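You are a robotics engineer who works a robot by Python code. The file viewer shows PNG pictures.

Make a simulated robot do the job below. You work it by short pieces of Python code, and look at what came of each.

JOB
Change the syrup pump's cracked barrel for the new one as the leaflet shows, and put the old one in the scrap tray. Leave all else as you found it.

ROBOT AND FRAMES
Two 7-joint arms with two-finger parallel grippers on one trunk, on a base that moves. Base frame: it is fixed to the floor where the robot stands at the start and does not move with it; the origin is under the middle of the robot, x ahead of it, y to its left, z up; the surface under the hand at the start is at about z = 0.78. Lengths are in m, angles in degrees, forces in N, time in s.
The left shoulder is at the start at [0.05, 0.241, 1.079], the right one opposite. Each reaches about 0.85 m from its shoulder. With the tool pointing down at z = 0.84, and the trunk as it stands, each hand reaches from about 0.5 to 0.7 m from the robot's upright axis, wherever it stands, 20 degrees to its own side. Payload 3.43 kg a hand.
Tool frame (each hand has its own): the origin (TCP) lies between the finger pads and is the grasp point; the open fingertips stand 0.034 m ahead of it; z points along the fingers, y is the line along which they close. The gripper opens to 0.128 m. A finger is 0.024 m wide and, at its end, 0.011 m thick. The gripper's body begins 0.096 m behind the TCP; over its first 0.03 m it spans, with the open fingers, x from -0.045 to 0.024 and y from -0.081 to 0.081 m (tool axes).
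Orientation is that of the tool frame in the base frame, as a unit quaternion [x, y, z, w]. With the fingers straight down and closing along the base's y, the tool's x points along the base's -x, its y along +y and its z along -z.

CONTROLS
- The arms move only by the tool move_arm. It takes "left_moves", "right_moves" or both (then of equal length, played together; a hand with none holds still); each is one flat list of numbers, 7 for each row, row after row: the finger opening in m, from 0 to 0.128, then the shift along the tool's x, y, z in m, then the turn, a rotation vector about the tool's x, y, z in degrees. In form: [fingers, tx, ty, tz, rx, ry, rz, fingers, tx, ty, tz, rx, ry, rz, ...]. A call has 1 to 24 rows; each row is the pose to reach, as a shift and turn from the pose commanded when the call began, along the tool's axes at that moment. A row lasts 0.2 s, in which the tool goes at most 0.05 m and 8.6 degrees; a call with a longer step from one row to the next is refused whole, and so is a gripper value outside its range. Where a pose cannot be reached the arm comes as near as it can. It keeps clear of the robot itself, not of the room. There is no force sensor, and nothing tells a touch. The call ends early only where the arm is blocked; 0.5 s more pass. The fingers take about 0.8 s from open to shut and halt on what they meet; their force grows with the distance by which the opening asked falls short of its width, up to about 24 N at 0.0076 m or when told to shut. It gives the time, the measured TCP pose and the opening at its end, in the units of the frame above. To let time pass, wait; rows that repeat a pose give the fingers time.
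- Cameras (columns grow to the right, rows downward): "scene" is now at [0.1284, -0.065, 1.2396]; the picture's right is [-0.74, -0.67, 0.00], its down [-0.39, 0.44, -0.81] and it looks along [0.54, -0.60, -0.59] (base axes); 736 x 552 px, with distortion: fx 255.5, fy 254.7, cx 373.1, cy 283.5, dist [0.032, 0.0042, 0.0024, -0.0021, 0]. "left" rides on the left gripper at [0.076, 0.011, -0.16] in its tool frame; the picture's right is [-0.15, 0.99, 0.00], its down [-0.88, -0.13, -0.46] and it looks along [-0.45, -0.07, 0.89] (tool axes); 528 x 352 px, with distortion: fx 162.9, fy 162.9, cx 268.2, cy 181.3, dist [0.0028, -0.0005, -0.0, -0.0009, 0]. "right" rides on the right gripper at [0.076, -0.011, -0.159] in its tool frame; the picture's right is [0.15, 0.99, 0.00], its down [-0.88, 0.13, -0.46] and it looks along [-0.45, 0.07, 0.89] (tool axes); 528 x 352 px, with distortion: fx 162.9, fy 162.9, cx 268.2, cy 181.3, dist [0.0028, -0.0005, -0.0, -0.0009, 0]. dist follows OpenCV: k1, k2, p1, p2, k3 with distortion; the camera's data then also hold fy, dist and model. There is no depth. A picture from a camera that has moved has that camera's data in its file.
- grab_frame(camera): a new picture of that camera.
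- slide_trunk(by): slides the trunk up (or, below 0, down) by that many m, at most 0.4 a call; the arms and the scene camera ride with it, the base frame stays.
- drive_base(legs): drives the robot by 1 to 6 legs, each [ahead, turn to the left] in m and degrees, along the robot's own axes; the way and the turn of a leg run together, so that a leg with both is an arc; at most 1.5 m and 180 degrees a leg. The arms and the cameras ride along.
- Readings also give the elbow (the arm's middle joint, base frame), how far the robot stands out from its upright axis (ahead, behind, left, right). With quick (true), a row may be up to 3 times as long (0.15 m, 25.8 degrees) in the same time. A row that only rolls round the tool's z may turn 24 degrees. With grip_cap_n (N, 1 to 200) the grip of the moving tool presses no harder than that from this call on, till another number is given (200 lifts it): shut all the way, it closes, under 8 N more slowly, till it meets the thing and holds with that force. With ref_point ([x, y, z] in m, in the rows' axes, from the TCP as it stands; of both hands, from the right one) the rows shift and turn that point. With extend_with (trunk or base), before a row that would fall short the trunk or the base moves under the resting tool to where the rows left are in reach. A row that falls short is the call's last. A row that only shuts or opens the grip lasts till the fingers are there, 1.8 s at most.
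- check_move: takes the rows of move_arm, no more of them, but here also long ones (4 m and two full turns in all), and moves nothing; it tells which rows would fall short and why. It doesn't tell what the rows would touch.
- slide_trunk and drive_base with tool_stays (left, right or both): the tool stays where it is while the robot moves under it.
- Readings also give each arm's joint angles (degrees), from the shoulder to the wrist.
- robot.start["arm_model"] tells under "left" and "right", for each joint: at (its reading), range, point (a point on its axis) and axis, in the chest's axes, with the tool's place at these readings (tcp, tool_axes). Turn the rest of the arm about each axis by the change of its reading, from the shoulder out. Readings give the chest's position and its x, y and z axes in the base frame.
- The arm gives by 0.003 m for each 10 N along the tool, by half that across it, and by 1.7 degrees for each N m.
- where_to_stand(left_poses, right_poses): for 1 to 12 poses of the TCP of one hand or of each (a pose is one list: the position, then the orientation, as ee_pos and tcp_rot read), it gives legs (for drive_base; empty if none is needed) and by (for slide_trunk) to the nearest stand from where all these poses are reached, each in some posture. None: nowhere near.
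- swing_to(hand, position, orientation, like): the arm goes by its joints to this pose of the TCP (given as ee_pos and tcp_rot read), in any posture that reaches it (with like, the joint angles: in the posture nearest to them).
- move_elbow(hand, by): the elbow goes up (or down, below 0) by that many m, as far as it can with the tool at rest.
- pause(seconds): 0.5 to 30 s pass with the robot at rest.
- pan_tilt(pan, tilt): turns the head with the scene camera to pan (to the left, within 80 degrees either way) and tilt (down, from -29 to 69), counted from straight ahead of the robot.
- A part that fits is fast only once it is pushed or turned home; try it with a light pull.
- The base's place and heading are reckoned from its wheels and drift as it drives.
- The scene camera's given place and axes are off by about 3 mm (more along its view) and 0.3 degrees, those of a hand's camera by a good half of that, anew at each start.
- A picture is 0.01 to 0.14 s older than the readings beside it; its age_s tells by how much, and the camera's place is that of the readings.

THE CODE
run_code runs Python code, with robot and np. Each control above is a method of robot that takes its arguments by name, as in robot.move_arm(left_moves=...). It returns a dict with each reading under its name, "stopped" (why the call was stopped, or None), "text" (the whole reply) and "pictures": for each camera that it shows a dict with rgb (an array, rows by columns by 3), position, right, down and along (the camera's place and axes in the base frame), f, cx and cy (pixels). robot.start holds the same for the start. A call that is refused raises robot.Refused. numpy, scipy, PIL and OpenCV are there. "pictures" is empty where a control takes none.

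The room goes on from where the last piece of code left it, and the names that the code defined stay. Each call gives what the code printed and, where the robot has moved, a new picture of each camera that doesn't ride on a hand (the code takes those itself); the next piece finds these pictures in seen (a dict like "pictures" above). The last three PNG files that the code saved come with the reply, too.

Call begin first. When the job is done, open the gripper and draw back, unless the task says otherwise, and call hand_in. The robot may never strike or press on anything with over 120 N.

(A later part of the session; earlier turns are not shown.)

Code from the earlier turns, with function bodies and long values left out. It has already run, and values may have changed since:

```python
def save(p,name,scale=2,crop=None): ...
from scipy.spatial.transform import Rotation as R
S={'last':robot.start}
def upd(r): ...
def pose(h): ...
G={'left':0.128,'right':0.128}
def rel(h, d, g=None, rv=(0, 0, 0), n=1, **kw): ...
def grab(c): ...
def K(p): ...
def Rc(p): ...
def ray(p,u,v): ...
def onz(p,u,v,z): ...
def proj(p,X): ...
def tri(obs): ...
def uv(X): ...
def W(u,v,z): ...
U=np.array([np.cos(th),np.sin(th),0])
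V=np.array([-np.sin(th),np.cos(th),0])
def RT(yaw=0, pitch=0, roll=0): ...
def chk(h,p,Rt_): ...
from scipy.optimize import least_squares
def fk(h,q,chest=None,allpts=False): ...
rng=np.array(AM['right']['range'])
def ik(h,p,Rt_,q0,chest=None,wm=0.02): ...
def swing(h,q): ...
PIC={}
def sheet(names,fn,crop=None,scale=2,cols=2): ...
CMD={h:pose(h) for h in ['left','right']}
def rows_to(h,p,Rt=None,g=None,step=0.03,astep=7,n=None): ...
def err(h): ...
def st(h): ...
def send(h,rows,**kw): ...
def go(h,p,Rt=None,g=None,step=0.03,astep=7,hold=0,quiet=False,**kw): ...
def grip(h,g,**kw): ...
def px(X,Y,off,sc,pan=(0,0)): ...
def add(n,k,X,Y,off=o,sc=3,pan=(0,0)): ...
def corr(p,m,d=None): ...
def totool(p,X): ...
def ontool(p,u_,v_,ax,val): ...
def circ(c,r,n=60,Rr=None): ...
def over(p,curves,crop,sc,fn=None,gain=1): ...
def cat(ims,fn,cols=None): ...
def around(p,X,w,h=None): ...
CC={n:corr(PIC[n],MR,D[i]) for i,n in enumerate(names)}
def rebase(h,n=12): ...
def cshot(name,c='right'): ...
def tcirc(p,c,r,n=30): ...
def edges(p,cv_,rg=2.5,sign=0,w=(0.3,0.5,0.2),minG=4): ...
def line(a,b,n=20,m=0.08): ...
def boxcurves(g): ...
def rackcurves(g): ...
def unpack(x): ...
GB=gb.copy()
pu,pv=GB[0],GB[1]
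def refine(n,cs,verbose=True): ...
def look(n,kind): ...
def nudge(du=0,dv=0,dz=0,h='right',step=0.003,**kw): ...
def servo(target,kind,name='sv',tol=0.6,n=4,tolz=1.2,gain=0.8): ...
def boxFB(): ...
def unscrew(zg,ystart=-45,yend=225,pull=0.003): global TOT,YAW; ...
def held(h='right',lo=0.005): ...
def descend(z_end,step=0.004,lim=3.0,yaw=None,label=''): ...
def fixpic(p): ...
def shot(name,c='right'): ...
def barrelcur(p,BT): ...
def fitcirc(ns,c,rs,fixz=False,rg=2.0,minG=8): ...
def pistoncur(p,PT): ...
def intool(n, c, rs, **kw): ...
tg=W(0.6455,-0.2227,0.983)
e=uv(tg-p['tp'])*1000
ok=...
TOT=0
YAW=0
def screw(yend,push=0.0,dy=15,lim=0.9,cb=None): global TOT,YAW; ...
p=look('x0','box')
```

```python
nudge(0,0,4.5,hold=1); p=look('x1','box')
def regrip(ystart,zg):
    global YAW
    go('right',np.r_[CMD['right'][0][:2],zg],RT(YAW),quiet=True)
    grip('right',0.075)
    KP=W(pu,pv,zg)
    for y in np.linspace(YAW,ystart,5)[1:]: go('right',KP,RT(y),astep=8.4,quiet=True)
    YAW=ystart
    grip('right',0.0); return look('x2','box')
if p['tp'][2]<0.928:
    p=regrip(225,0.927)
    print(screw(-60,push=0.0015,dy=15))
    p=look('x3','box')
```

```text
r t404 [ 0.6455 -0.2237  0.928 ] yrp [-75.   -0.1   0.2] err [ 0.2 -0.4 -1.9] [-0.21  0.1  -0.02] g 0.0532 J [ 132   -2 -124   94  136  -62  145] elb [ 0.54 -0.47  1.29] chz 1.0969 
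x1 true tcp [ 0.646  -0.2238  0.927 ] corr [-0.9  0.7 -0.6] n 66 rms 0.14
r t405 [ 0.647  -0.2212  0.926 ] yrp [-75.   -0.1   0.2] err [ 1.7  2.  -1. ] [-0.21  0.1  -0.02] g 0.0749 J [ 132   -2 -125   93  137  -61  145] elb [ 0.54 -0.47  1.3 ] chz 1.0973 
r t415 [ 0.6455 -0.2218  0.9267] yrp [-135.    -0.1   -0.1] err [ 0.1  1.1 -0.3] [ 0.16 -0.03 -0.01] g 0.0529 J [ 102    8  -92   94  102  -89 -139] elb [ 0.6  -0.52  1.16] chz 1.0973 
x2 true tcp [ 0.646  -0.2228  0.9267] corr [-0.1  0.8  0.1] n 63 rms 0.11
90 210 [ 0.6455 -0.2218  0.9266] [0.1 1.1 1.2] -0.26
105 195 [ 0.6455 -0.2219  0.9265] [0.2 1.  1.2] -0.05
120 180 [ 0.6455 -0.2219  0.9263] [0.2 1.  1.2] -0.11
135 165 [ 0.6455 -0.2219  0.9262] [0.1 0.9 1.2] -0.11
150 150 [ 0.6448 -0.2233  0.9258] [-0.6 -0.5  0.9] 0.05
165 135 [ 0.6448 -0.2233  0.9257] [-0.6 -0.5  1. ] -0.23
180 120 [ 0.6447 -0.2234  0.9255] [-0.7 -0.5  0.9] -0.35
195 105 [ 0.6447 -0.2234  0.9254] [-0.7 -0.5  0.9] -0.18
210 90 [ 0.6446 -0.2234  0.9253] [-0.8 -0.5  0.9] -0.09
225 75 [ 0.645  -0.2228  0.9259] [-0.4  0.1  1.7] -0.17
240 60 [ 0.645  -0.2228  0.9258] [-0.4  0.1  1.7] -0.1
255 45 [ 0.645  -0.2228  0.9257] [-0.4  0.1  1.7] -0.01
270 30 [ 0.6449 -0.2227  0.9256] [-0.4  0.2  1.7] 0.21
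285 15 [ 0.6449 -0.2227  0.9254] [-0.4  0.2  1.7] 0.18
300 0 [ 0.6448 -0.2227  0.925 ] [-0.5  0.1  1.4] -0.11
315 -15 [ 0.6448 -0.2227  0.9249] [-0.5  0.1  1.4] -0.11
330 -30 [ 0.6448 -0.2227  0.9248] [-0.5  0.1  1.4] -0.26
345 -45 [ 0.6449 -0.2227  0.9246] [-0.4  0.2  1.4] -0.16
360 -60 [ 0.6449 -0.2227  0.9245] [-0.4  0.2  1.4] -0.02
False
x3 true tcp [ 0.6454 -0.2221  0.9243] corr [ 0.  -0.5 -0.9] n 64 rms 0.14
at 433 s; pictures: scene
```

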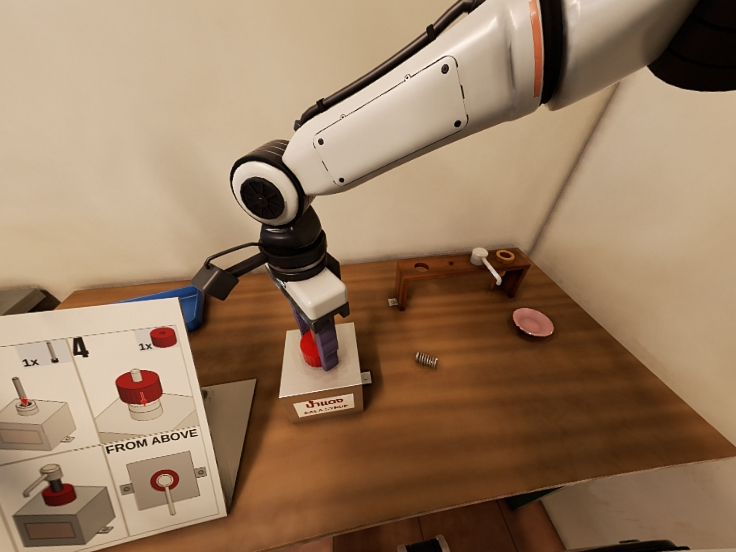

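```python
p=regrip(225,0.9248)
t=screw(-60,push=0.0012); p=look('x3','box')
if not t:
    p=regrip(225,0.9225)
    t=screw(-60,push=0.0012); p=look('x3','box')
print(t)
```

```text
r t435 [ 0.6462 -0.2216  0.9264] yrp [-60.1   0.   -0. ] err [0.8 1.3 1.6] [ 0.   0.  -0.1] g 0.0752 J [ 128    0 -121   93  132  -64  133] elb [ 0.55 -0.48  1.28] chz 1.0971 
r t444 [ 0.6461 -0.2211  0.9255] yrp [-135.    -0.     0.2] err [0.7 1.8 0.7] [-0.13  0.19 -0.01] g 0.0532 J [ 102    8  -92   93  102  -90 -139] elb [ 0.61 -0.52  1.16] chz 1.0981 
x2 true tcp [ 0.6462 -0.2228  0.9247] corr [-1.  -0.4 -0.1] n 63 rms 0.13
375 210 [ 0.6461 -0.2211  0.9254] [0.7 1.8 1.9] -0.14
390 195 [ 0.6461 -0.2211  0.9253] [0.7 1.8 2. ] -0.16
405 180 [ 0.6454 -0.2223  0.9244] [0.  0.6 1.2] -0.0
420 165 [ 0.6454 -0.2223  0.9243] [0.  0.6 1.2] 0.26
435 150 [ 0.6454 -0.2223  0.9242] [0.  0.6 1.2] -0.26
450 135 [ 0.6454 -0.2223  0.9241] [0.  0.6 1.3] -0.16
465 120 [ 0.6453 -0.2223  0.9239] [-0.1  0.5  1.2] -0.19
480 105 [ 0.6464 -0.2217  0.9241] [1.  1.1 1.5] -0.18
495 90 [ 0.6464 -0.2217  0.924 ] [1.  1.1 1.5] -0.09
510 75 [ 0.6463 -0.2218  0.9239] [0.9 1.1 1.6] 0.08
525 60 [ 0.6463 -0.2218  0.9237] [0.9 1.1 1.5] 0.01
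540 45 [ 0.6463 -0.2218  0.9236] [0.9 1.1 1.5] 0.1
555 30 [ 0.6458 -0.2229  0.9226] [ 0.4 -0.   0.6] 0.09
570 15 [ 0.6458 -0.2229  0.9225] [ 0.4 -0.   0.7] 0.07
585 0 [ 0.6458 -0.2229  0.9223] [ 0.4 -0.   0.6] -0.0
600 -15 [ 0.6457 -0.2228  0.9222] [0.4 0.1 0.6] 0.0
615 -30 [ 0.6458 -0.2228  0.9221] [0.5 0.1 0.6] -0.26
630 -45 [ 0.6449 -0.2219  0.9238] [-0.5  1.   2.5] 0.09
645 -60 [ 0.6449 -0.2219  0.9236] [-0.5  1.   2.4] -0.1
x3 true tcp [ 0.6455 -0.2221  0.9221] corr [-1.   0.3 -0.7] n 64 rms 0.15
r t464 [ 0.6452 -0.2212  0.9232] yrp [-60.2  -0.    0.2] err [-0.1  1.7  0.7] [-0.14 -0.07 -0.19] g 0.075 J [ 128    0 -121   93  131  -64  134] elb [ 0.55 -0.48  1.28] chz 1.0981 
r t474 [ 0.6455 -0.2223  0.9223] yrp [-134.8   -0.     0.1] err [ 0.2  0.5 -0.2] [-0.06  0.09  0.22] g 0.053 J [ 102    8  -92   93  102  -89 -139] elb [ 0.61 -0.52  1.16] chz 1.0977 
x2 true tcp [ 0.6464 -0.2225  0.9233] corr [-0.2  0.2 -0.2] n 64 rms 0.10
660 210 [ 0.6456 -0.2224  0.9222] [0.2 0.4 1. ] 0.09
675 195 [ 0.646  -0.2226  0.9222] [0.6 0.3 1.2] -0.39
690 180 [ 0.646  -0.2228  0.9221] [0.7 0.1 1.2] -0.11
705 165 [ 0.646  -0.2229  0.9219] [ 0.6 -0.   1.1] 0.0
720 150 [ 0.6459 -0.2229  0.9218] [ 0.5 -0.1  1.1] 0.31
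735 135 [ 0.6459 -0.2231  0.9217] [ 0.5 -0.2  1.2] -0.16
750 120 [ 0.6462 -0.2224  0.9226] [0.8 0.5 2.2] 0.06
765 105 [ 0.6461 -0.2224  0.9224] [0.7 0.5 2.1] -0.02
780 90 [ 0.646  -0.2224  0.9223] [0.6 0.4 2.1] -0.18
795 75 [ 0.6459 -0.2224  0.9222] [0.5 0.5 2.2] -0.02
810 60 [ 0.6458 -0.2223  0.9221] [0.4 0.5 2.2] 0.15
825 45 [ 0.6451 -0.2222  0.9229] [-0.2  0.7  3.1] 0.22
840 30 [ 0.645  -0.222   0.9228] [-0.4  0.8  3.1] -0.03
855 15 [ 0.645  -0.2219  0.9227] [-0.4  1.   3.2] 0.3
870 0 [ 0.645  -0.2218  0.9226] [-0.4  1.1  3.2] 0.25
885 -15 [ 0.645  -0.2217  0.9224] [-0.3  1.2  3.1] -0.25
900 -30 [ 0.6441 -0.2221  0.9219] [-1.3  0.8  2.7] 0.0
915 -45 [ 0.6441 -0.2221  0.9218] [-1.3  0.8  2.8] -0.16
930 -60 [ 0.6443 -0.222   0.9217] [-1.1  0.9  2.8] -0.1
x3 true tcp [ 0.6454 -0.2219  0.9206] corr [-1.9  0.3 -0.1] n 64 rms 0.20
False
at 492 s; pictures: scene
```

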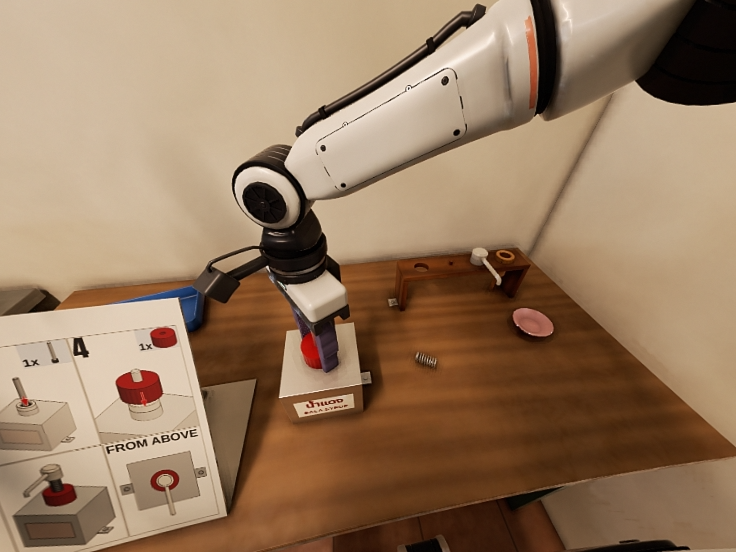

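```python
p=regrip(165,0.9212)
t=screw(45,push=0.0008,lim=0.7)
ims=[]
while not t and YAW>-45:
    t=screw(YAW-4,dy=4,lim=0.75)
print(t,TOT)
p=look('x4','box')
```

```text
r t493 [ 0.6459 -0.2236  0.9218] yrp [-60.1  -0.2  -0. ] err [ 0.5 -0.7  0.6] [-0.07  0.14 -0.1 ] g 0.075 J [ 127    1 -120   94  130  -64  134] elb [ 0.55 -0.48  1.28] chz 1.098 
r t502 [ 0.6465 -0.2227  0.9225] yrp [165.    0.1   0.2] err [1.1 0.2 1.3] [-0.02  0.23  0.  ] g 0.0529 J [105   8 -96  94 105 -86 -80] elb [ 0.6  -0.52  1.17] chz 1.0986 
x2 true tcp [ 0.6464 -0.2237  0.9223] corr [0.  0.7 0.2] n 61 rms 0.15
945 150 [ 0.6464 -0.2228  0.9224] [1.  0.  2.1] -0.2
960 135 [ 0.6462 -0.2229  0.9222] [ 0.9 -0.   2.1] -0.07
975 120 [ 0.6468 -0.223   0.9226] [ 1.4 -0.1  2.6] -0.1
990 105 [ 0.6466 -0.2231  0.9225] [ 1.2 -0.2  2.6] -0.02
1005 90 [ 0.6465 -0.223   0.9224] [ 1.1 -0.1  2.6] -0.02
1020 75 [ 0.6463 -0.223   0.9222] [ 1.  -0.1  2.6] -0.02
1035 60 [ 0.6462 -0.2229  0.9221] [ 0.9 -0.   2.6] 0.01
1050 45 [ 0.6448 -0.2222  0.9216] [-0.6  0.7  2.2] 0.1
1054 41 [ 0.6448 -0.2222  0.9216] [-0.6  0.7  2.2] -0.19
1058 37 [ 0.6448 -0.2221  0.9215] [-0.6  0.7  2.2] -0.24
1062 33 [ 0.6448 -0.2221  0.9215] [-0.6  0.7  2.2] 0.08
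1066 29 [ 0.6448 -0.2221  0.9215] [-0.6  0.7  2.2] 0.29
1070 25 [ 0.6447 -0.222   0.9215] [-0.6  0.8  2.3] 0.28
1074 21 [ 0.6447 -0.222   0.9214] [-0.6  0.8  2.2] 0.15
1078 17 [ 0.6447 -0.2219  0.9214] [-0.7  0.9  2.2] 0.13
1082 13 [ 0.6447 -0.2219  0.9214] [-0.7  0.9  2.3] 0.69
1086 9 [ 0.6447 -0.2219  0.9214] [-0.7  0.9  2.3] 0.88
True 1086
x4 true tcp [ 0.6443 -0.2226  0.9207] corr [-0.7  0.5  0.1] n 62 rms 0.14
at 514 s; pictures: scene
```

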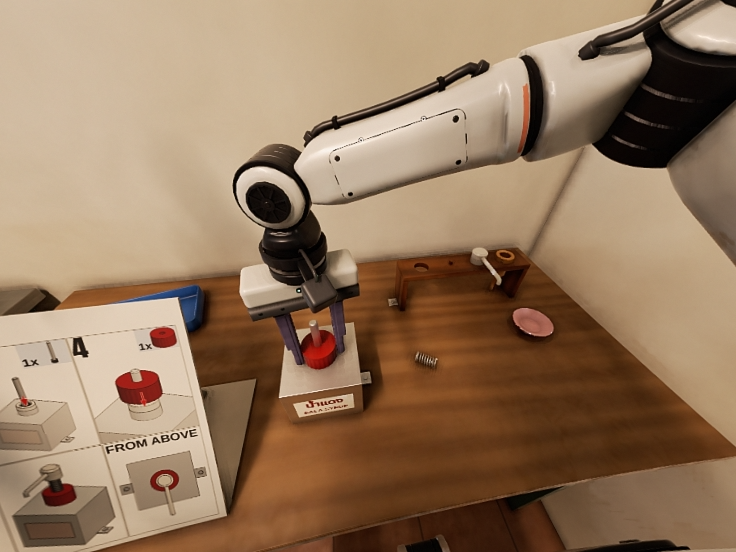

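```python
ims=[over(CC['x4'],[],(235,130,300,170),12,gain=1.1)]
for i in range(2):
    screw(YAW-2.5,dy=2.5,lim=5); ims.append(over(look('x5','box'),[],(235,130,300,170),12,gain=1.1))
    if err('right')[1][2]>1.5: break
cat(ims,'a.png',1)
```

```text
1088.5 6.5 [ 0.6447 -0.2219  0.9214] [-0.7  0.9  2.3] 0.96
x5 true tcp [ 0.6442 -0.2225  0.9208] corr [-0.6  0.  -0.3] n 64 rms 0.18
1091.0 4.0 [ 0.6447 -0.2218  0.9214] [-0.7  1.   2.3] 1.03
x5 true tcp [ 0.6443 -0.2227  0.9208] corr [-1.5  0.5 -0.4] n 65 rms 0.19
at 515 s; pictures: scene, a.png
```

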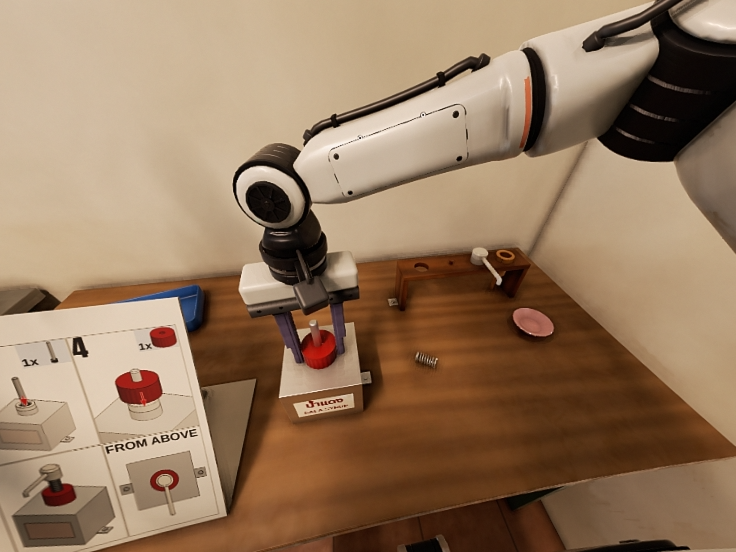

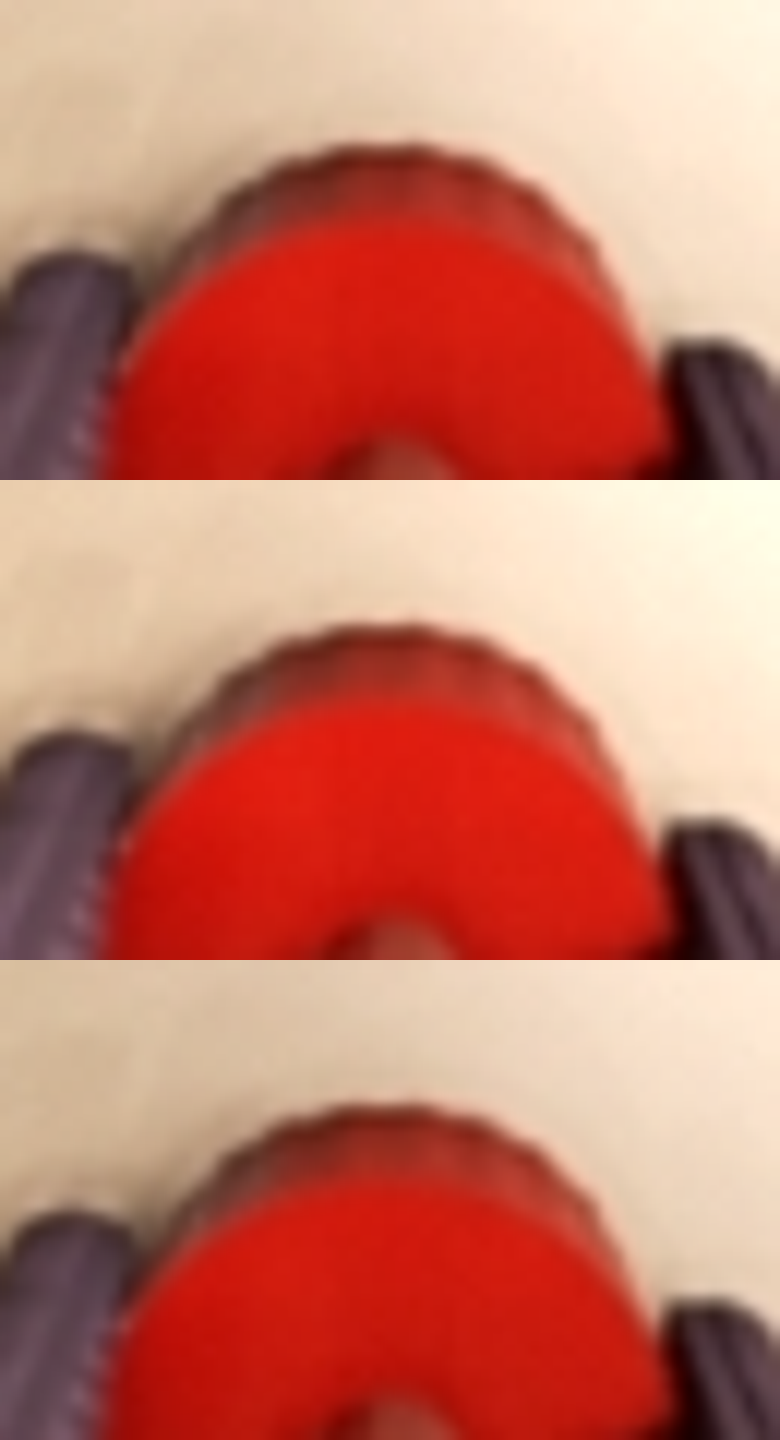

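```python
ims=[]
for i in range(2):
    screw(YAW-2.5,dy=2.5,lim=5); ims.append(over(look('x5','box'),[],(235,130,300,170),12,gain=1.1))
    if err('right')[1][2]>1.4: break
cat(ims,'a.png',1)
```

```text
1093.5 1.5 [ 0.6447 -0.2218  0.9214] [-0.7  1.   2.4] 1.08
x5 true tcp [ 0.6442 -0.2225  0.9208] corr [ 0.2  0.5 -0.2] n 66 rms 0.14
1096.0 -1.0 [ 0.6447 -0.2218  0.9214] [-0.6  1.1  2.4] 1.36
x5 true tcp [ 0.6443 -0.2225  0.9209] corr [-1.7  0.2 -0.3] n 64 rms 0.18
at 516 s; pictures: scene, a.png
```

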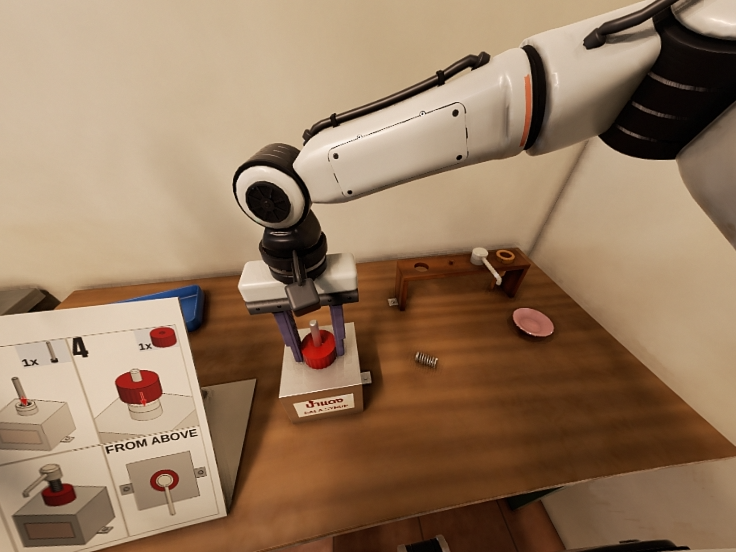

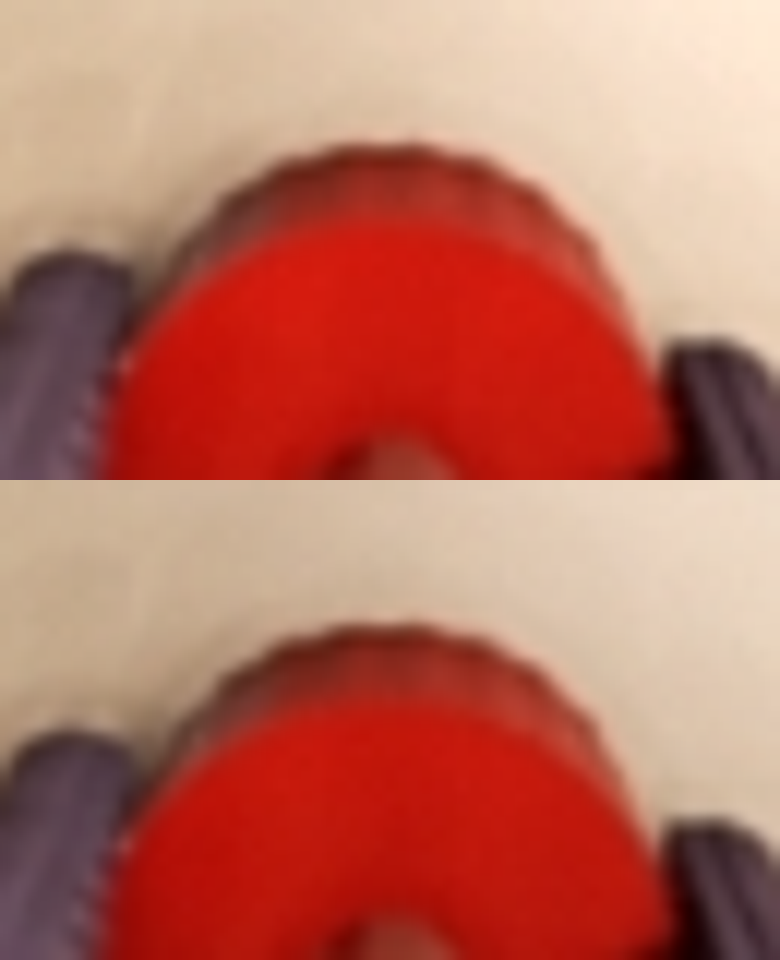

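```python
nudge(0,0,2,hold=1,quiet=True)
grip('right',0.075); go('right',W(pu,pv,0.9205),RT(0),quiet=True,hold=1); look('x6','box')
go('right',W(pu,pv,1.02),RT(0),step=0.015); 
go('right',W(0.66,-0.42,1.0),RT(30),g=0.06); shot('x7s','scene')
go('right',W(0.66,-0.42,0.87),RT(55),hold=1); p=cshot('y0')
cat([over(PIC[n],[],(295,315,345,375),12) for n in ['g1s','x7s']],'b.png')
refine('k0',boxcurves(GB))
print([fitcirc([n],[pu,pv,.9115],[.027]) for n in ['k0','x6']])
over(p,[],around(p,W(.659,-.4217,.79),70),12,'a.png',gain=1.3); print(around(p,W(.659,-.4217,.79),70))
```

```text
r t517 [ 0.6457 -0.2236  0.9231] yrp [-0.9  0.1 -0. ] err [ 0.4 -0.7  2.1] [0.11 0.02 0.08] g 0.0748 J [ 119    5 -111   94  119  -72   80] elb [ 0.58 -0.5   1.24] chz 1.0966 
x6 true tcp [ 0.6456 -0.2227  0.9219] corr [-1.2 -0.6  0.2] n 65 rms 0.17
r t520 [ 0.6439 -0.2207  1.0218] yrp [-0.   0.1 -0. ] err [-1.4  2.1  1.8] [ 0.11  0.02 -0.  ] g 0.0748 J [ 127    6 -104   87  127  -84   75] elb [ 0.55 -0.51  1.28] chz 1.0966 
r t522 [ 0.6589 -0.4208  1.0006] yrp [29.9  0.1 -0.1] err [-1.1 -0.8  0.6] [ 0.05  0.15 -0.14] g 0.06 J [ 124   40 -106  108  117  -89   34] elb [ 0.51 -0.68  1.23] chz 1.0969 
r t523 [ 0.6584 -0.4185  0.8704] yrp [55.1  0.  -0.1] err [-1.6  1.5  0.4] [-0.07  0.09  0.11] g 0.06 J [ 110   41 -113  114  101  -76   14] elb [ 0.54 -0.69  1.18] chz 1.0973 
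k0 true tcp [ 0.6442 -0.2237  0.9202] corr [ 0.5 -0.6 -0.3] n 62 rms 0.15
[array([ 0.6454, -0.223 ,  0.9113,  0.0269]), array([ 0.6453, -0.2228,  0.9114,  0.0269])]
(231, 116, 301, 186)
at 523 s; pictures: scene, b.png, a.png
```

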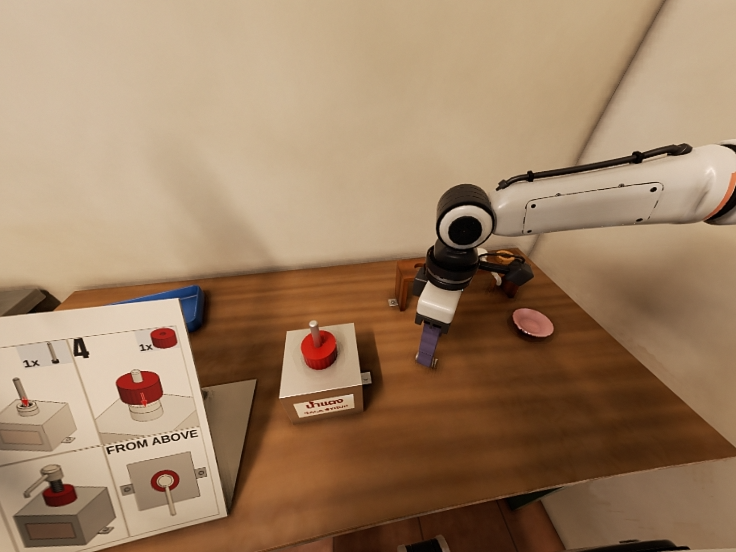

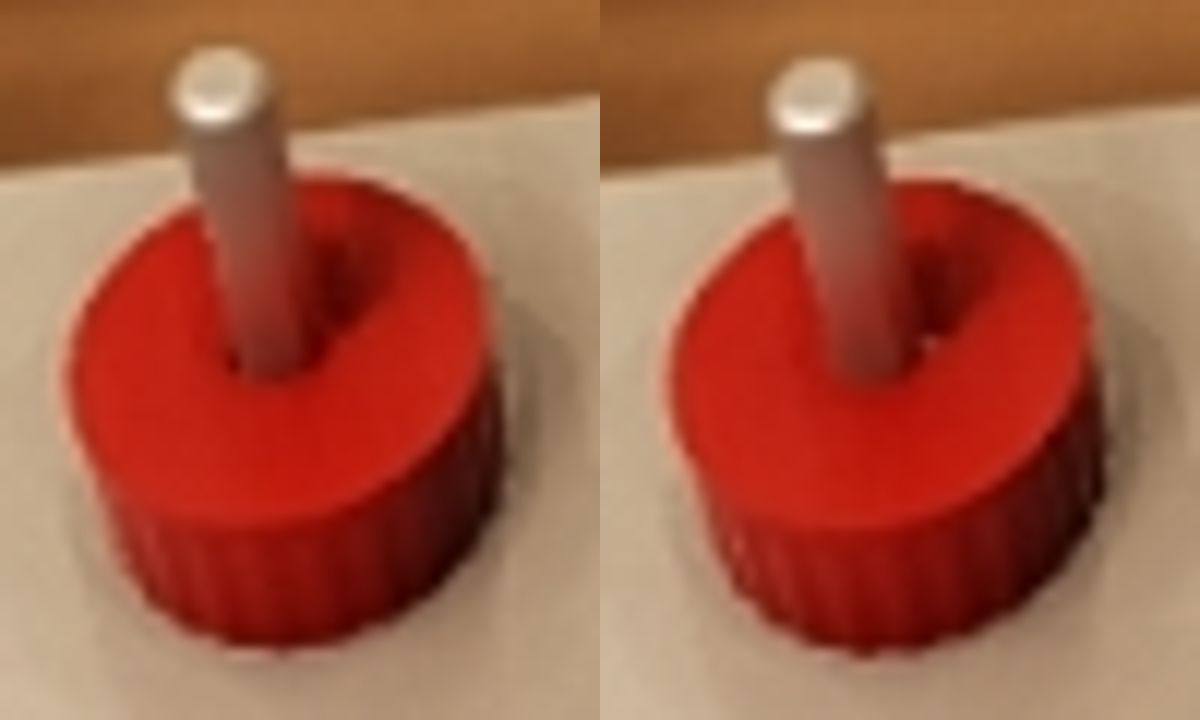

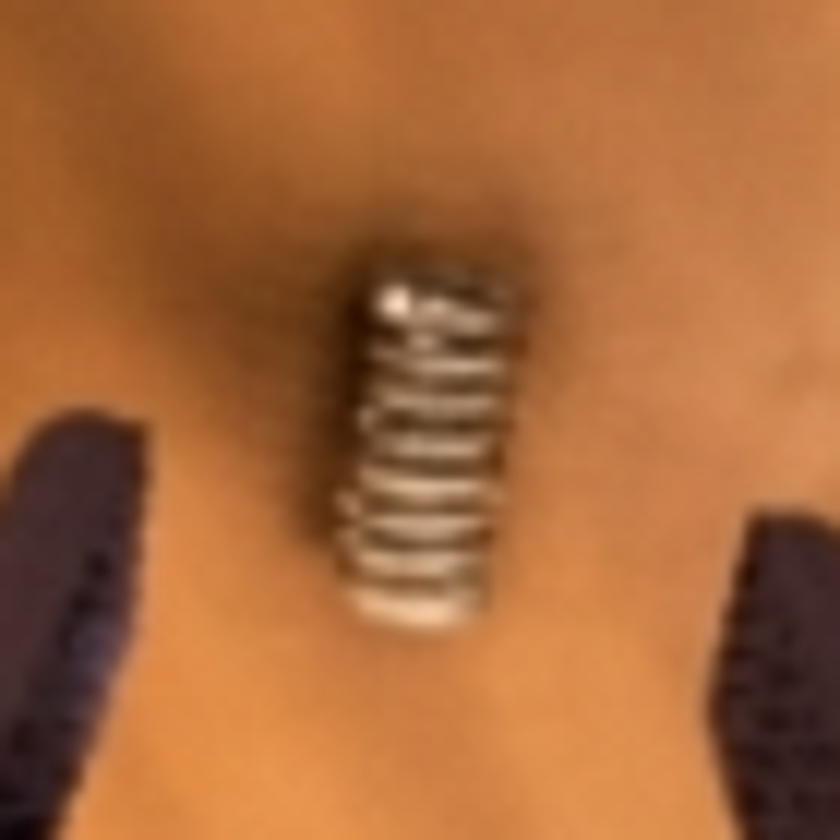

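```python
p=CC['y0']; a=onz(p,*px(442,290,(231,116),12),0.7905); b=onz(p,*px(410,605,(231,116),12),0.7905)
print(uv(a),uv(b),np.linalg.norm(a-b)); d=uv(b-a); SY=np.degrees(np.arctan2(d[1],d[0])); SC=(a+b)/2; print(SY,uv(SC))
qc=np.array(S['last']['right_joint angles'])
for yaw in [80,95,110,120]:
  for z in [1.0,0.935]:
    Rr=RT(yaw,90); tcp=W(pu,pv,z)-0.026*Rr.as_matrix()[:,2]
    q,e=ik('right',tcp,Rr,np.array([100,50,-100,110,110,-30,-20.]),wm=0.5); P=fk('right',q,None,True)
    print(yaw,z,np.round(q),round(e,3),'elb',np.round(uv(P[3]),2),'wr',np.round(uv(P[5]),2))
```

```text
[ 0.6503 -0.4379  0.7905] [ 0.6723 -0.4032  0.7905] 0.041087714065047264
57.560753914212555 [ 0.6613 -0.4205  0.7905]
80 1.0 [ 18.  29. -22. 125.  95. -49. -41.] 0.006 elb [ 0.4  -0.64  0.84] wr [ 0.6  -0.48  1.  ]
80 0.935 [  9.  26. -21. 120.  98. -51. -57.] 0.003 elb [ 0.36 -0.63  0.82] wr [ 0.6  -0.48  0.94]
95 1.0 [ 26.  24. -21. 110. 110. -66. -53.] 0.002 elb [ 0.45 -0.62  0.85] wr [ 0.67 -0.48  1.  ]
95 0.935 [ 20.  23. -22. 105. 111. -68. -65.] 0.002 elb [ 0.42 -0.61  0.83] wr [ 0.67 -0.48  0.94]
110 1.0 [ 38.  22. -28.  94. 122. -80. -62.] 0.004 elb [ 0.49 -0.6   0.88] wr [ 0.73 -0.47  1.  ]
110 0.935 [ 33.  22. -30.  88. 122. -81. -73.] 0.004 elb [ 0.48 -0.6   0.86] wr [ 0.73 -0.47  0.94]
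120 1.0 [ 46.  19. -34.  81. 129. -89. -68.] 0.006 elb [ 0.53 -0.59  0.9 ] wr [ 0.78 -0.45  1.  ]
120 0.935 [ 42.  19. -38.  76. 128. -90. -78.] 0.006 elb [ 0.51 -0.59  0.89] wr [ 0.78 -0.45  0.94]
at 523 s; pictures: none, as the robot has not moved
```

```python
from scipy.spatial.transform import Slerp
def ikn(h,p,Rt_,q0):
    def f(q):
        pp,Rr=fk(h,q); return np.r_[(pp-p)*100,(Rr*Rt_.inv()).as_rotvec()*30,0.002*(q-q0)]
    s=least_squares(f,np.clip(q0,rng[:,0]+.1,rng[:,1]-.1),bounds=(rng[:,0],rng[:,1])); return s.x,np.linalg.norm(s.fun[:6])
def sim(h,way,q=None,n=5):
    q=np.array(S['last'][h+'_joint angles']) if q is None else q; p0,R0=fk(h,q)
    for p1,R1 in way:
        sl=Slerp([0,1],R.concatenate([R0,R1]))
        for s_ in np.linspace(0,1,n+1)[1:]:
            q,e=ikn(h,p0+(p1-p0)*s_,sl(s_),q)
        P=fk(h,q,None,True); print(uv(p1),np.round(q),round(e,3),'elb',np.round(uv(P[3]),2),'wr',np.round(uv(P[5]),2)); p0,R0=p1,R1
    return q
def multi(h,way):
    p0,R0=CMD[h]; rows=[]
    for p1,R1 in way: rows+=[G[h]]+list(R0.inv().apply(p1-p0))+list((R0.inv()*R1).as_rotvec(degrees=True))
    return [float(x) for x in rows]
Y=108
def TP(z,yaw=Y,back=0.0): 
    Rr=RT(yaw,90); return W(pu,pv,z)-(0.026+back)*Rr.as_matrix()[:,2]
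way=[(W(.67,-.40,.86),RT(70,0)),(W(.67,-.36,.92),RT(95,25)),(W(.66,-.32,.97),RT(Y,50)),(TP(1.0,back=0.04),RT(Y,75)),(TP(1.0),RT(Y,90)),(TP(0.935),RT(Y,90)),(TP(0.935,back=0.05),RT(Y,90))]
sim('right',way)
print(robot.check_move(right_moves=multi('right',way))['text'])
```

```text
[ 0.67 -0.4   0.86] [ 108.   37. -112.  110.  100.  -75.   -0.] 0.0 elb [ 0.55 -0.67  1.17] wr [ 0.67 -0.4   1.1 ]
[ 0.67 -0.36  0.92] [103.  48. -99. 110. 113. -67. -37.] 0.0 elb [ 0.52 -0.71  1.14] wr [ 0.68 -0.46  1.13]
[ 0.66 -0.32  0.97] [ 92.  49. -88. 102. 135. -66. -63.] 0.0 elb [ 0.52 -0.72  1.1 ] wr [ 0.72 -0.49  1.12]
[ 0.6658 -0.2856  1.    ] [ 77.  48. -79.  96. 153. -62. -79.] 0.0 elb [ 0.52 -0.71  1.05] wr [ 0.74 -0.5   1.06]
[ 0.6534 -0.2476  1.    ] [ 65.  43. -74.  96. 162. -57. -89.] 0.0 elb [ 0.52 -0.69  1.  ] wr [ 0.73 -0.47  1.  ]
[ 0.6534 -0.2476  0.935 ] [ 59.  41. -75.  91. 160. -59. -97.] 0.0 elb [ 0.52 -0.68  0.97] wr [ 0.73 -0.47  0.94]
[ 0.6689 -0.2951  0.935 ] [ 59.  45. -74.  87. 162. -67. -98.] 0.0 elb [ 0.51 -0.7   0.98] wr [ 0.74 -0.52  0.94]
every row is in reach
at 523 s; pictures: scene
```

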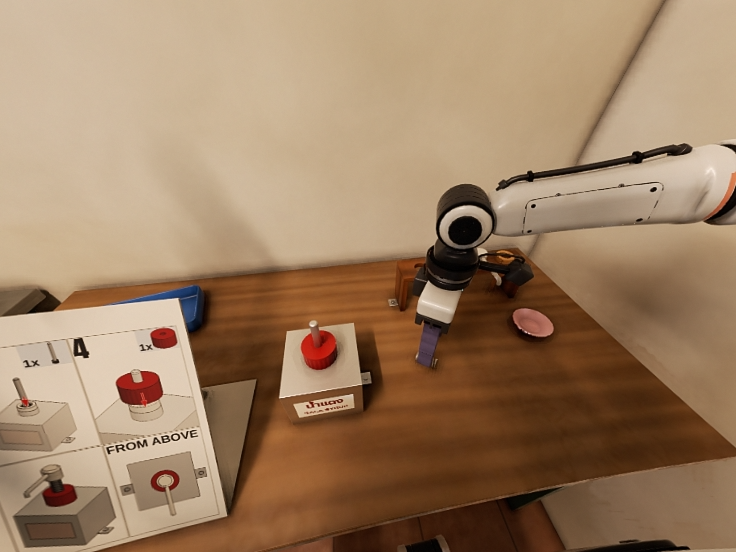

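```python
hdg=np.cos(np.radians(SY))*U+np.sin(np.radians(SY))*V
tp=SC+0.003*hdg; tp[2]=0.83
go('right',tp,RT(SY),g=0.045,step=0.012,hold=2); p=cshot('y1')
def springcur(c,ax,L=0.04,r=0.0103):
    ax=ax/np.linalg.norm(ax); Rr,_=R.align_vectors([ax],[[0,0,1]])
    return [circ(c+ax*L/2,r,24,Rr),circ(c-ax*L/2,r,24,Rr)]
im1=over(p,springcur(SC,hdg),(230,120,305,205),9,gain=1.3)
tp[2]=0.816
go('right',tp,RT(SY),step=0.005,hold=2); p=cshot('y2'); print(uv(p['tp']),totool(p,SC))
cat([im1,over(p,springcur(SC,hdg),(230,120,305,205),9,gain=1.3)],'a.png')
```

```text
r t524 [ 0.6629 -0.4172  0.8312] yrp [57.5  0.1 -0.1] err [-0.1  0.8  1.2] [ 0.01  0.16 -0.05] g 0.0452 J [ 105   40 -114  112   96  -72   13] elb [ 0.55 -0.68  1.16] chz 1.0973 
r t526 [ 0.6624 -0.4173  0.8179] yrp [57.5  0.3 -0. ] err [-0.6  0.7  1.9] [ 0.1   0.24 -0.05] g 0.0452 J [ 104   39 -115  112   94  -71   13] elb [ 0.55 -0.68  1.15] chz 1.0973 
[ 0.6615 -0.4182  0.8176] [ 0.002  -0.0012  0.0271]
at 526 s; pictures: scene, a.png
```

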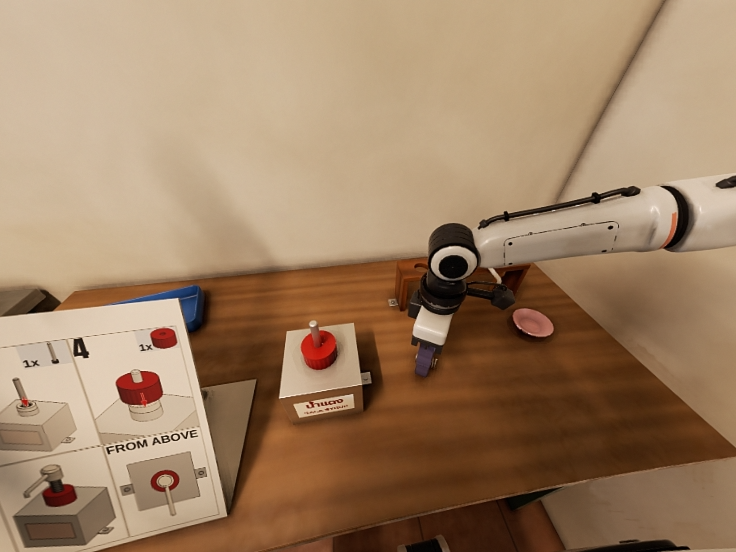

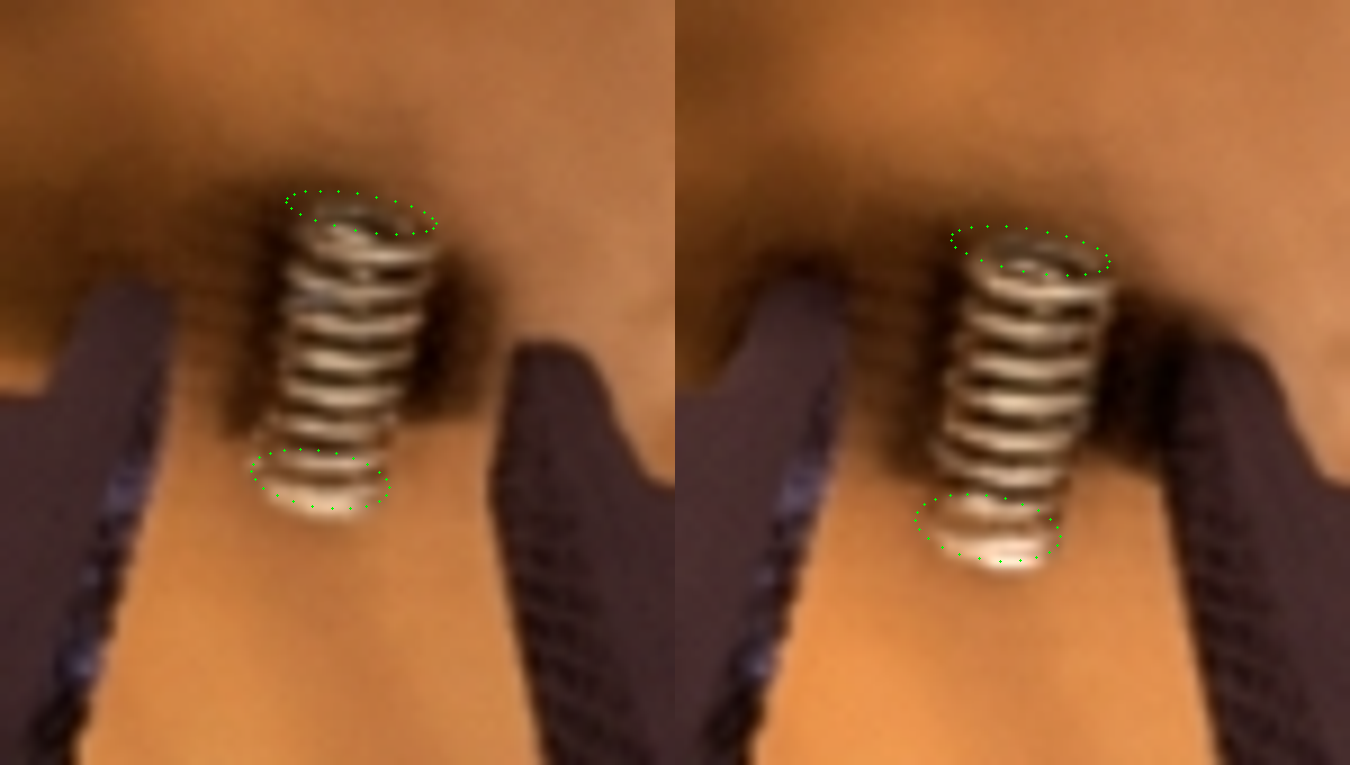

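```python
d=uv(hdg)*2.0
nudge(d[0],d[1],-2,hold=2); p=cshot('y3'); print(uv(p['tp']))
grip('right',0.0); cshot('y4')
nudge(0,0,12,step=0.004,hold=2); cshot('y5')
nudge(0,30,0,step=0.01);nudge(0,-30,0,step=0.01); upd(robot.pause(seconds=3)); st('right'); cshot('y6')
cat([over(CC[n],[],(240,130,295,200),8,gain=1.3) for n in ['y3','y4','y5','y6']],'a.png')
```

```text
r t526 [ 0.6633 -0.4168  0.8162] yrp [57.6  0.1 -0.1] err [-0.7 -0.5  2.2] [0.01 0.16 0.06] g 0.0452 J [ 103   39 -115  112   94  -71   13] elb [ 0.55 -0.68  1.15] chz 1.0973 
[ 0.6632 -0.4167  0.8158]
r t527 [ 0.6632 -0.4167  0.8162] yrp [57.6  0.1 -0.1] err [-0.8 -0.4  2.2] [0.01 0.16 0.06] g 0.0196 J [ 103   39 -115  112   94  -71   13] elb [ 0.55 -0.68  1.15] chz 1.0973 
r t528 [ 0.6642 -0.4146  0.8277] yrp [57.6  0.3 -0. ] err [0.2 1.7 1.7] [0.1  0.24 0.06] g 0.0196 J [ 106   39 -115  112   96  -72   13] elb [ 0.55 -0.68  1.16] chz 1.0966 
r t529 [ 0.6644 -0.3851  0.8284] yrp [57.6  0.1  0. ] err [0.4 1.3 2.4] [0.09 0.07 0.06] g 0.0196 J [ 105   34 -114  110   97  -72   16] elb [ 0.57 -0.66  1.16] chz 1.0967 
r t530 [ 0.6632 -0.4162  0.8279] yrp [57.6  0.3 -0. ] err [-0.8  0.1  1.9] [0.1  0.24 0.06] g 0.0196 J [ 105   39 -114  112   96  -72   12] elb [ 0.55 -0.68  1.15] chz 1.0967 
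r t533 [ 0.6632 -0.4157  0.828 ] yrp [57.6  0.1 -0.1] err [-0.8  0.7  2. ] [0.01 0.16 0.06] g 0.0196 J [ 105   39 -114  112   96  -72   13] elb [ 0.55 -0.68  1.15] chz 1.0966
at 533 s; pictures: scene, a.png
```

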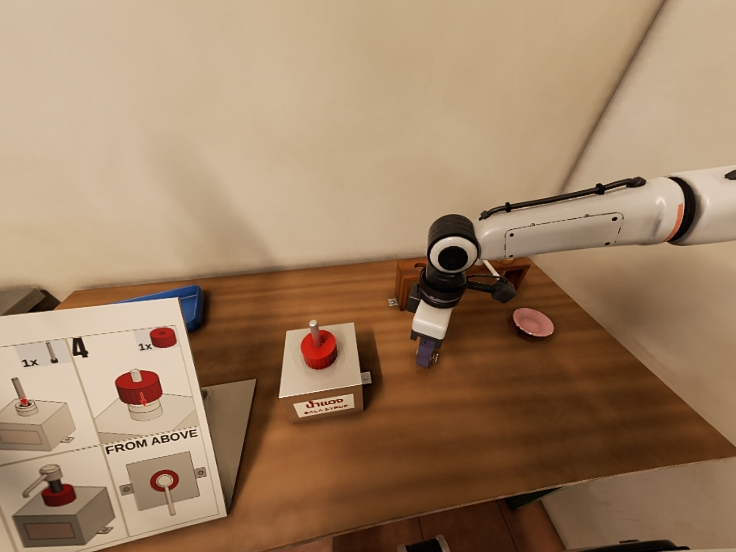

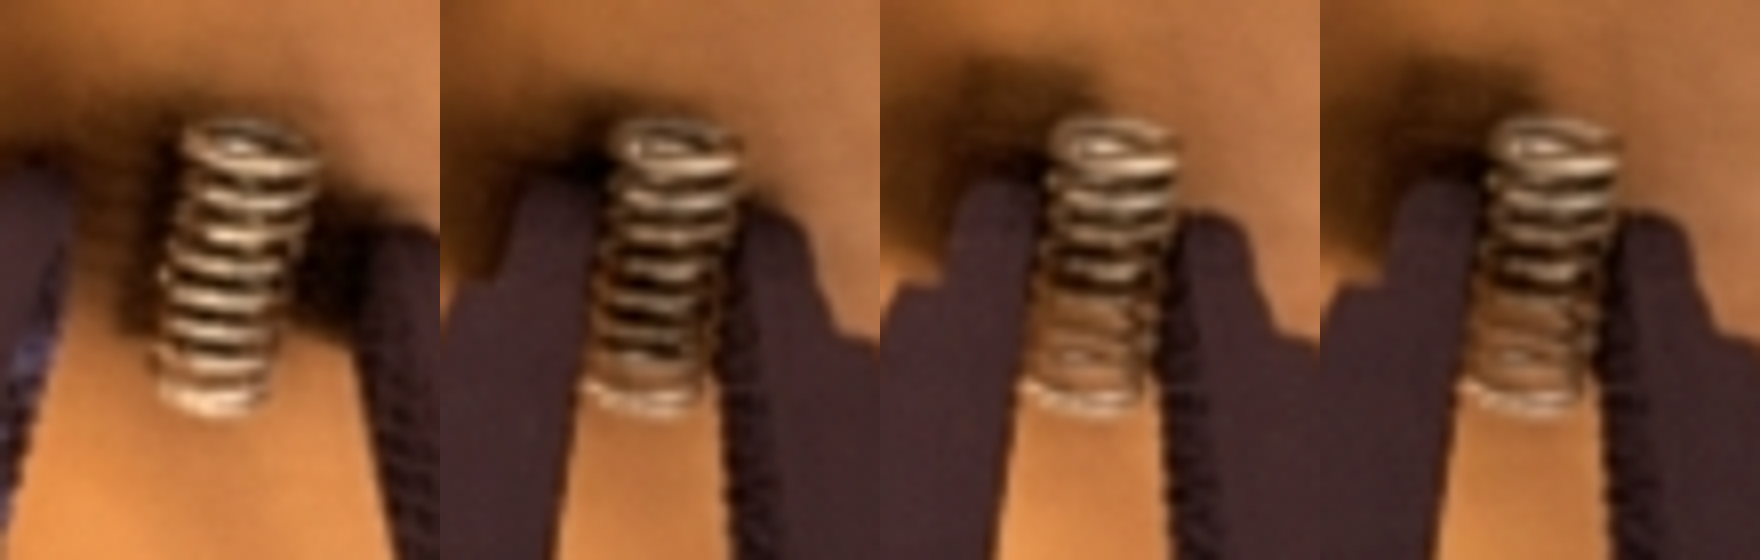

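```python
rebase('right',8)
Y=100
way=[(W(.665,-.40,.86),RT(70,0)),(W(.66,-.37,.92),RT(90,25)),(W(.655,-.33,.97),RT(Y,50)),(TP(1.005,Y,0.045),RT(Y,72)),(TP(1.005,Y,0.02),RT(Y,90))]
for p_,R_ in way:
    go('right',p_,R_,step=0.012,astep=4); held()
    el=uv(np.array(S['last']['right_elbow']))
    if el[1]<-0.765 or el[2]<0.92: print('elbow!'); break
p=look('y7','box'); shot('y7s','scene')
over(p,boxcurves(GB),(180,60,360,220),6,'a.png',gain=1.1)
over(PIC['y7s'],[],(270,260,400,390),7,'b.png')
```

```text
rebase [-0.481   0.6388  1.7331] [0.0434 0.1697 0.0358]
r t534 [ 0.6655 -0.3991  0.8603] yrp [70.2  0.2 -0.1] err [0.5 0.9 0.3] [-0.01  0.16  0.16] g 0.0196 J [ 108   37 -112  111  100  -75    1] elb [ 0.55 -0.67  1.17] chz 1.0964 
r t536 [ 0.6609 -0.3695  0.92  ] yrp [89.9 -0.1 24.9] err [0.9 0.5 0. ] [-0.11 -0.05 -0.1 ] g 0.0196 J [ 105   51 -101  115  111  -65  -30] elb [ 0.51 -0.73  1.15] chz 1.097 
r t538 [ 0.6551 -0.3284  0.9711] yrp [100.1  -0.2  49.9] err [0.1 1.6 1.1] [-0.06 -0.22  0.1 ] g 0.0196 J [ 94  55 -90 109 132 -59 -56] elb [ 0.5  -0.74  1.11] chz 1.0985 
r t540 [ 0.6581 -0.292   1.0054] yrp [100.1   0.   71.9] err [0.4 0.8 0.4] [-0.09 -0.01  0.05] g 0.0196 J [ 79  54 -80 107 148 -52 -71] elb [ 0.5  -0.74  1.07] chz 1.0985 
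r t541 [ 0.6536 -0.2674  1.0052] yrp [99.6  0.1 89.9] err [0.2 0.7 0.2] [-0.14  0.08 -0.35] g 0.0196 J [ 57  49 -64 105 155 -49 -84] elb [ 0.49 -0.72  0.99] chz 1.0985 
y7 true tcp [ 0.6528 -0.2677  1.0036] corr [ 0.6  0.4 -0.7] n 59 rms 0.17
at 541 s; pictures: scene, a.png, b.png
```

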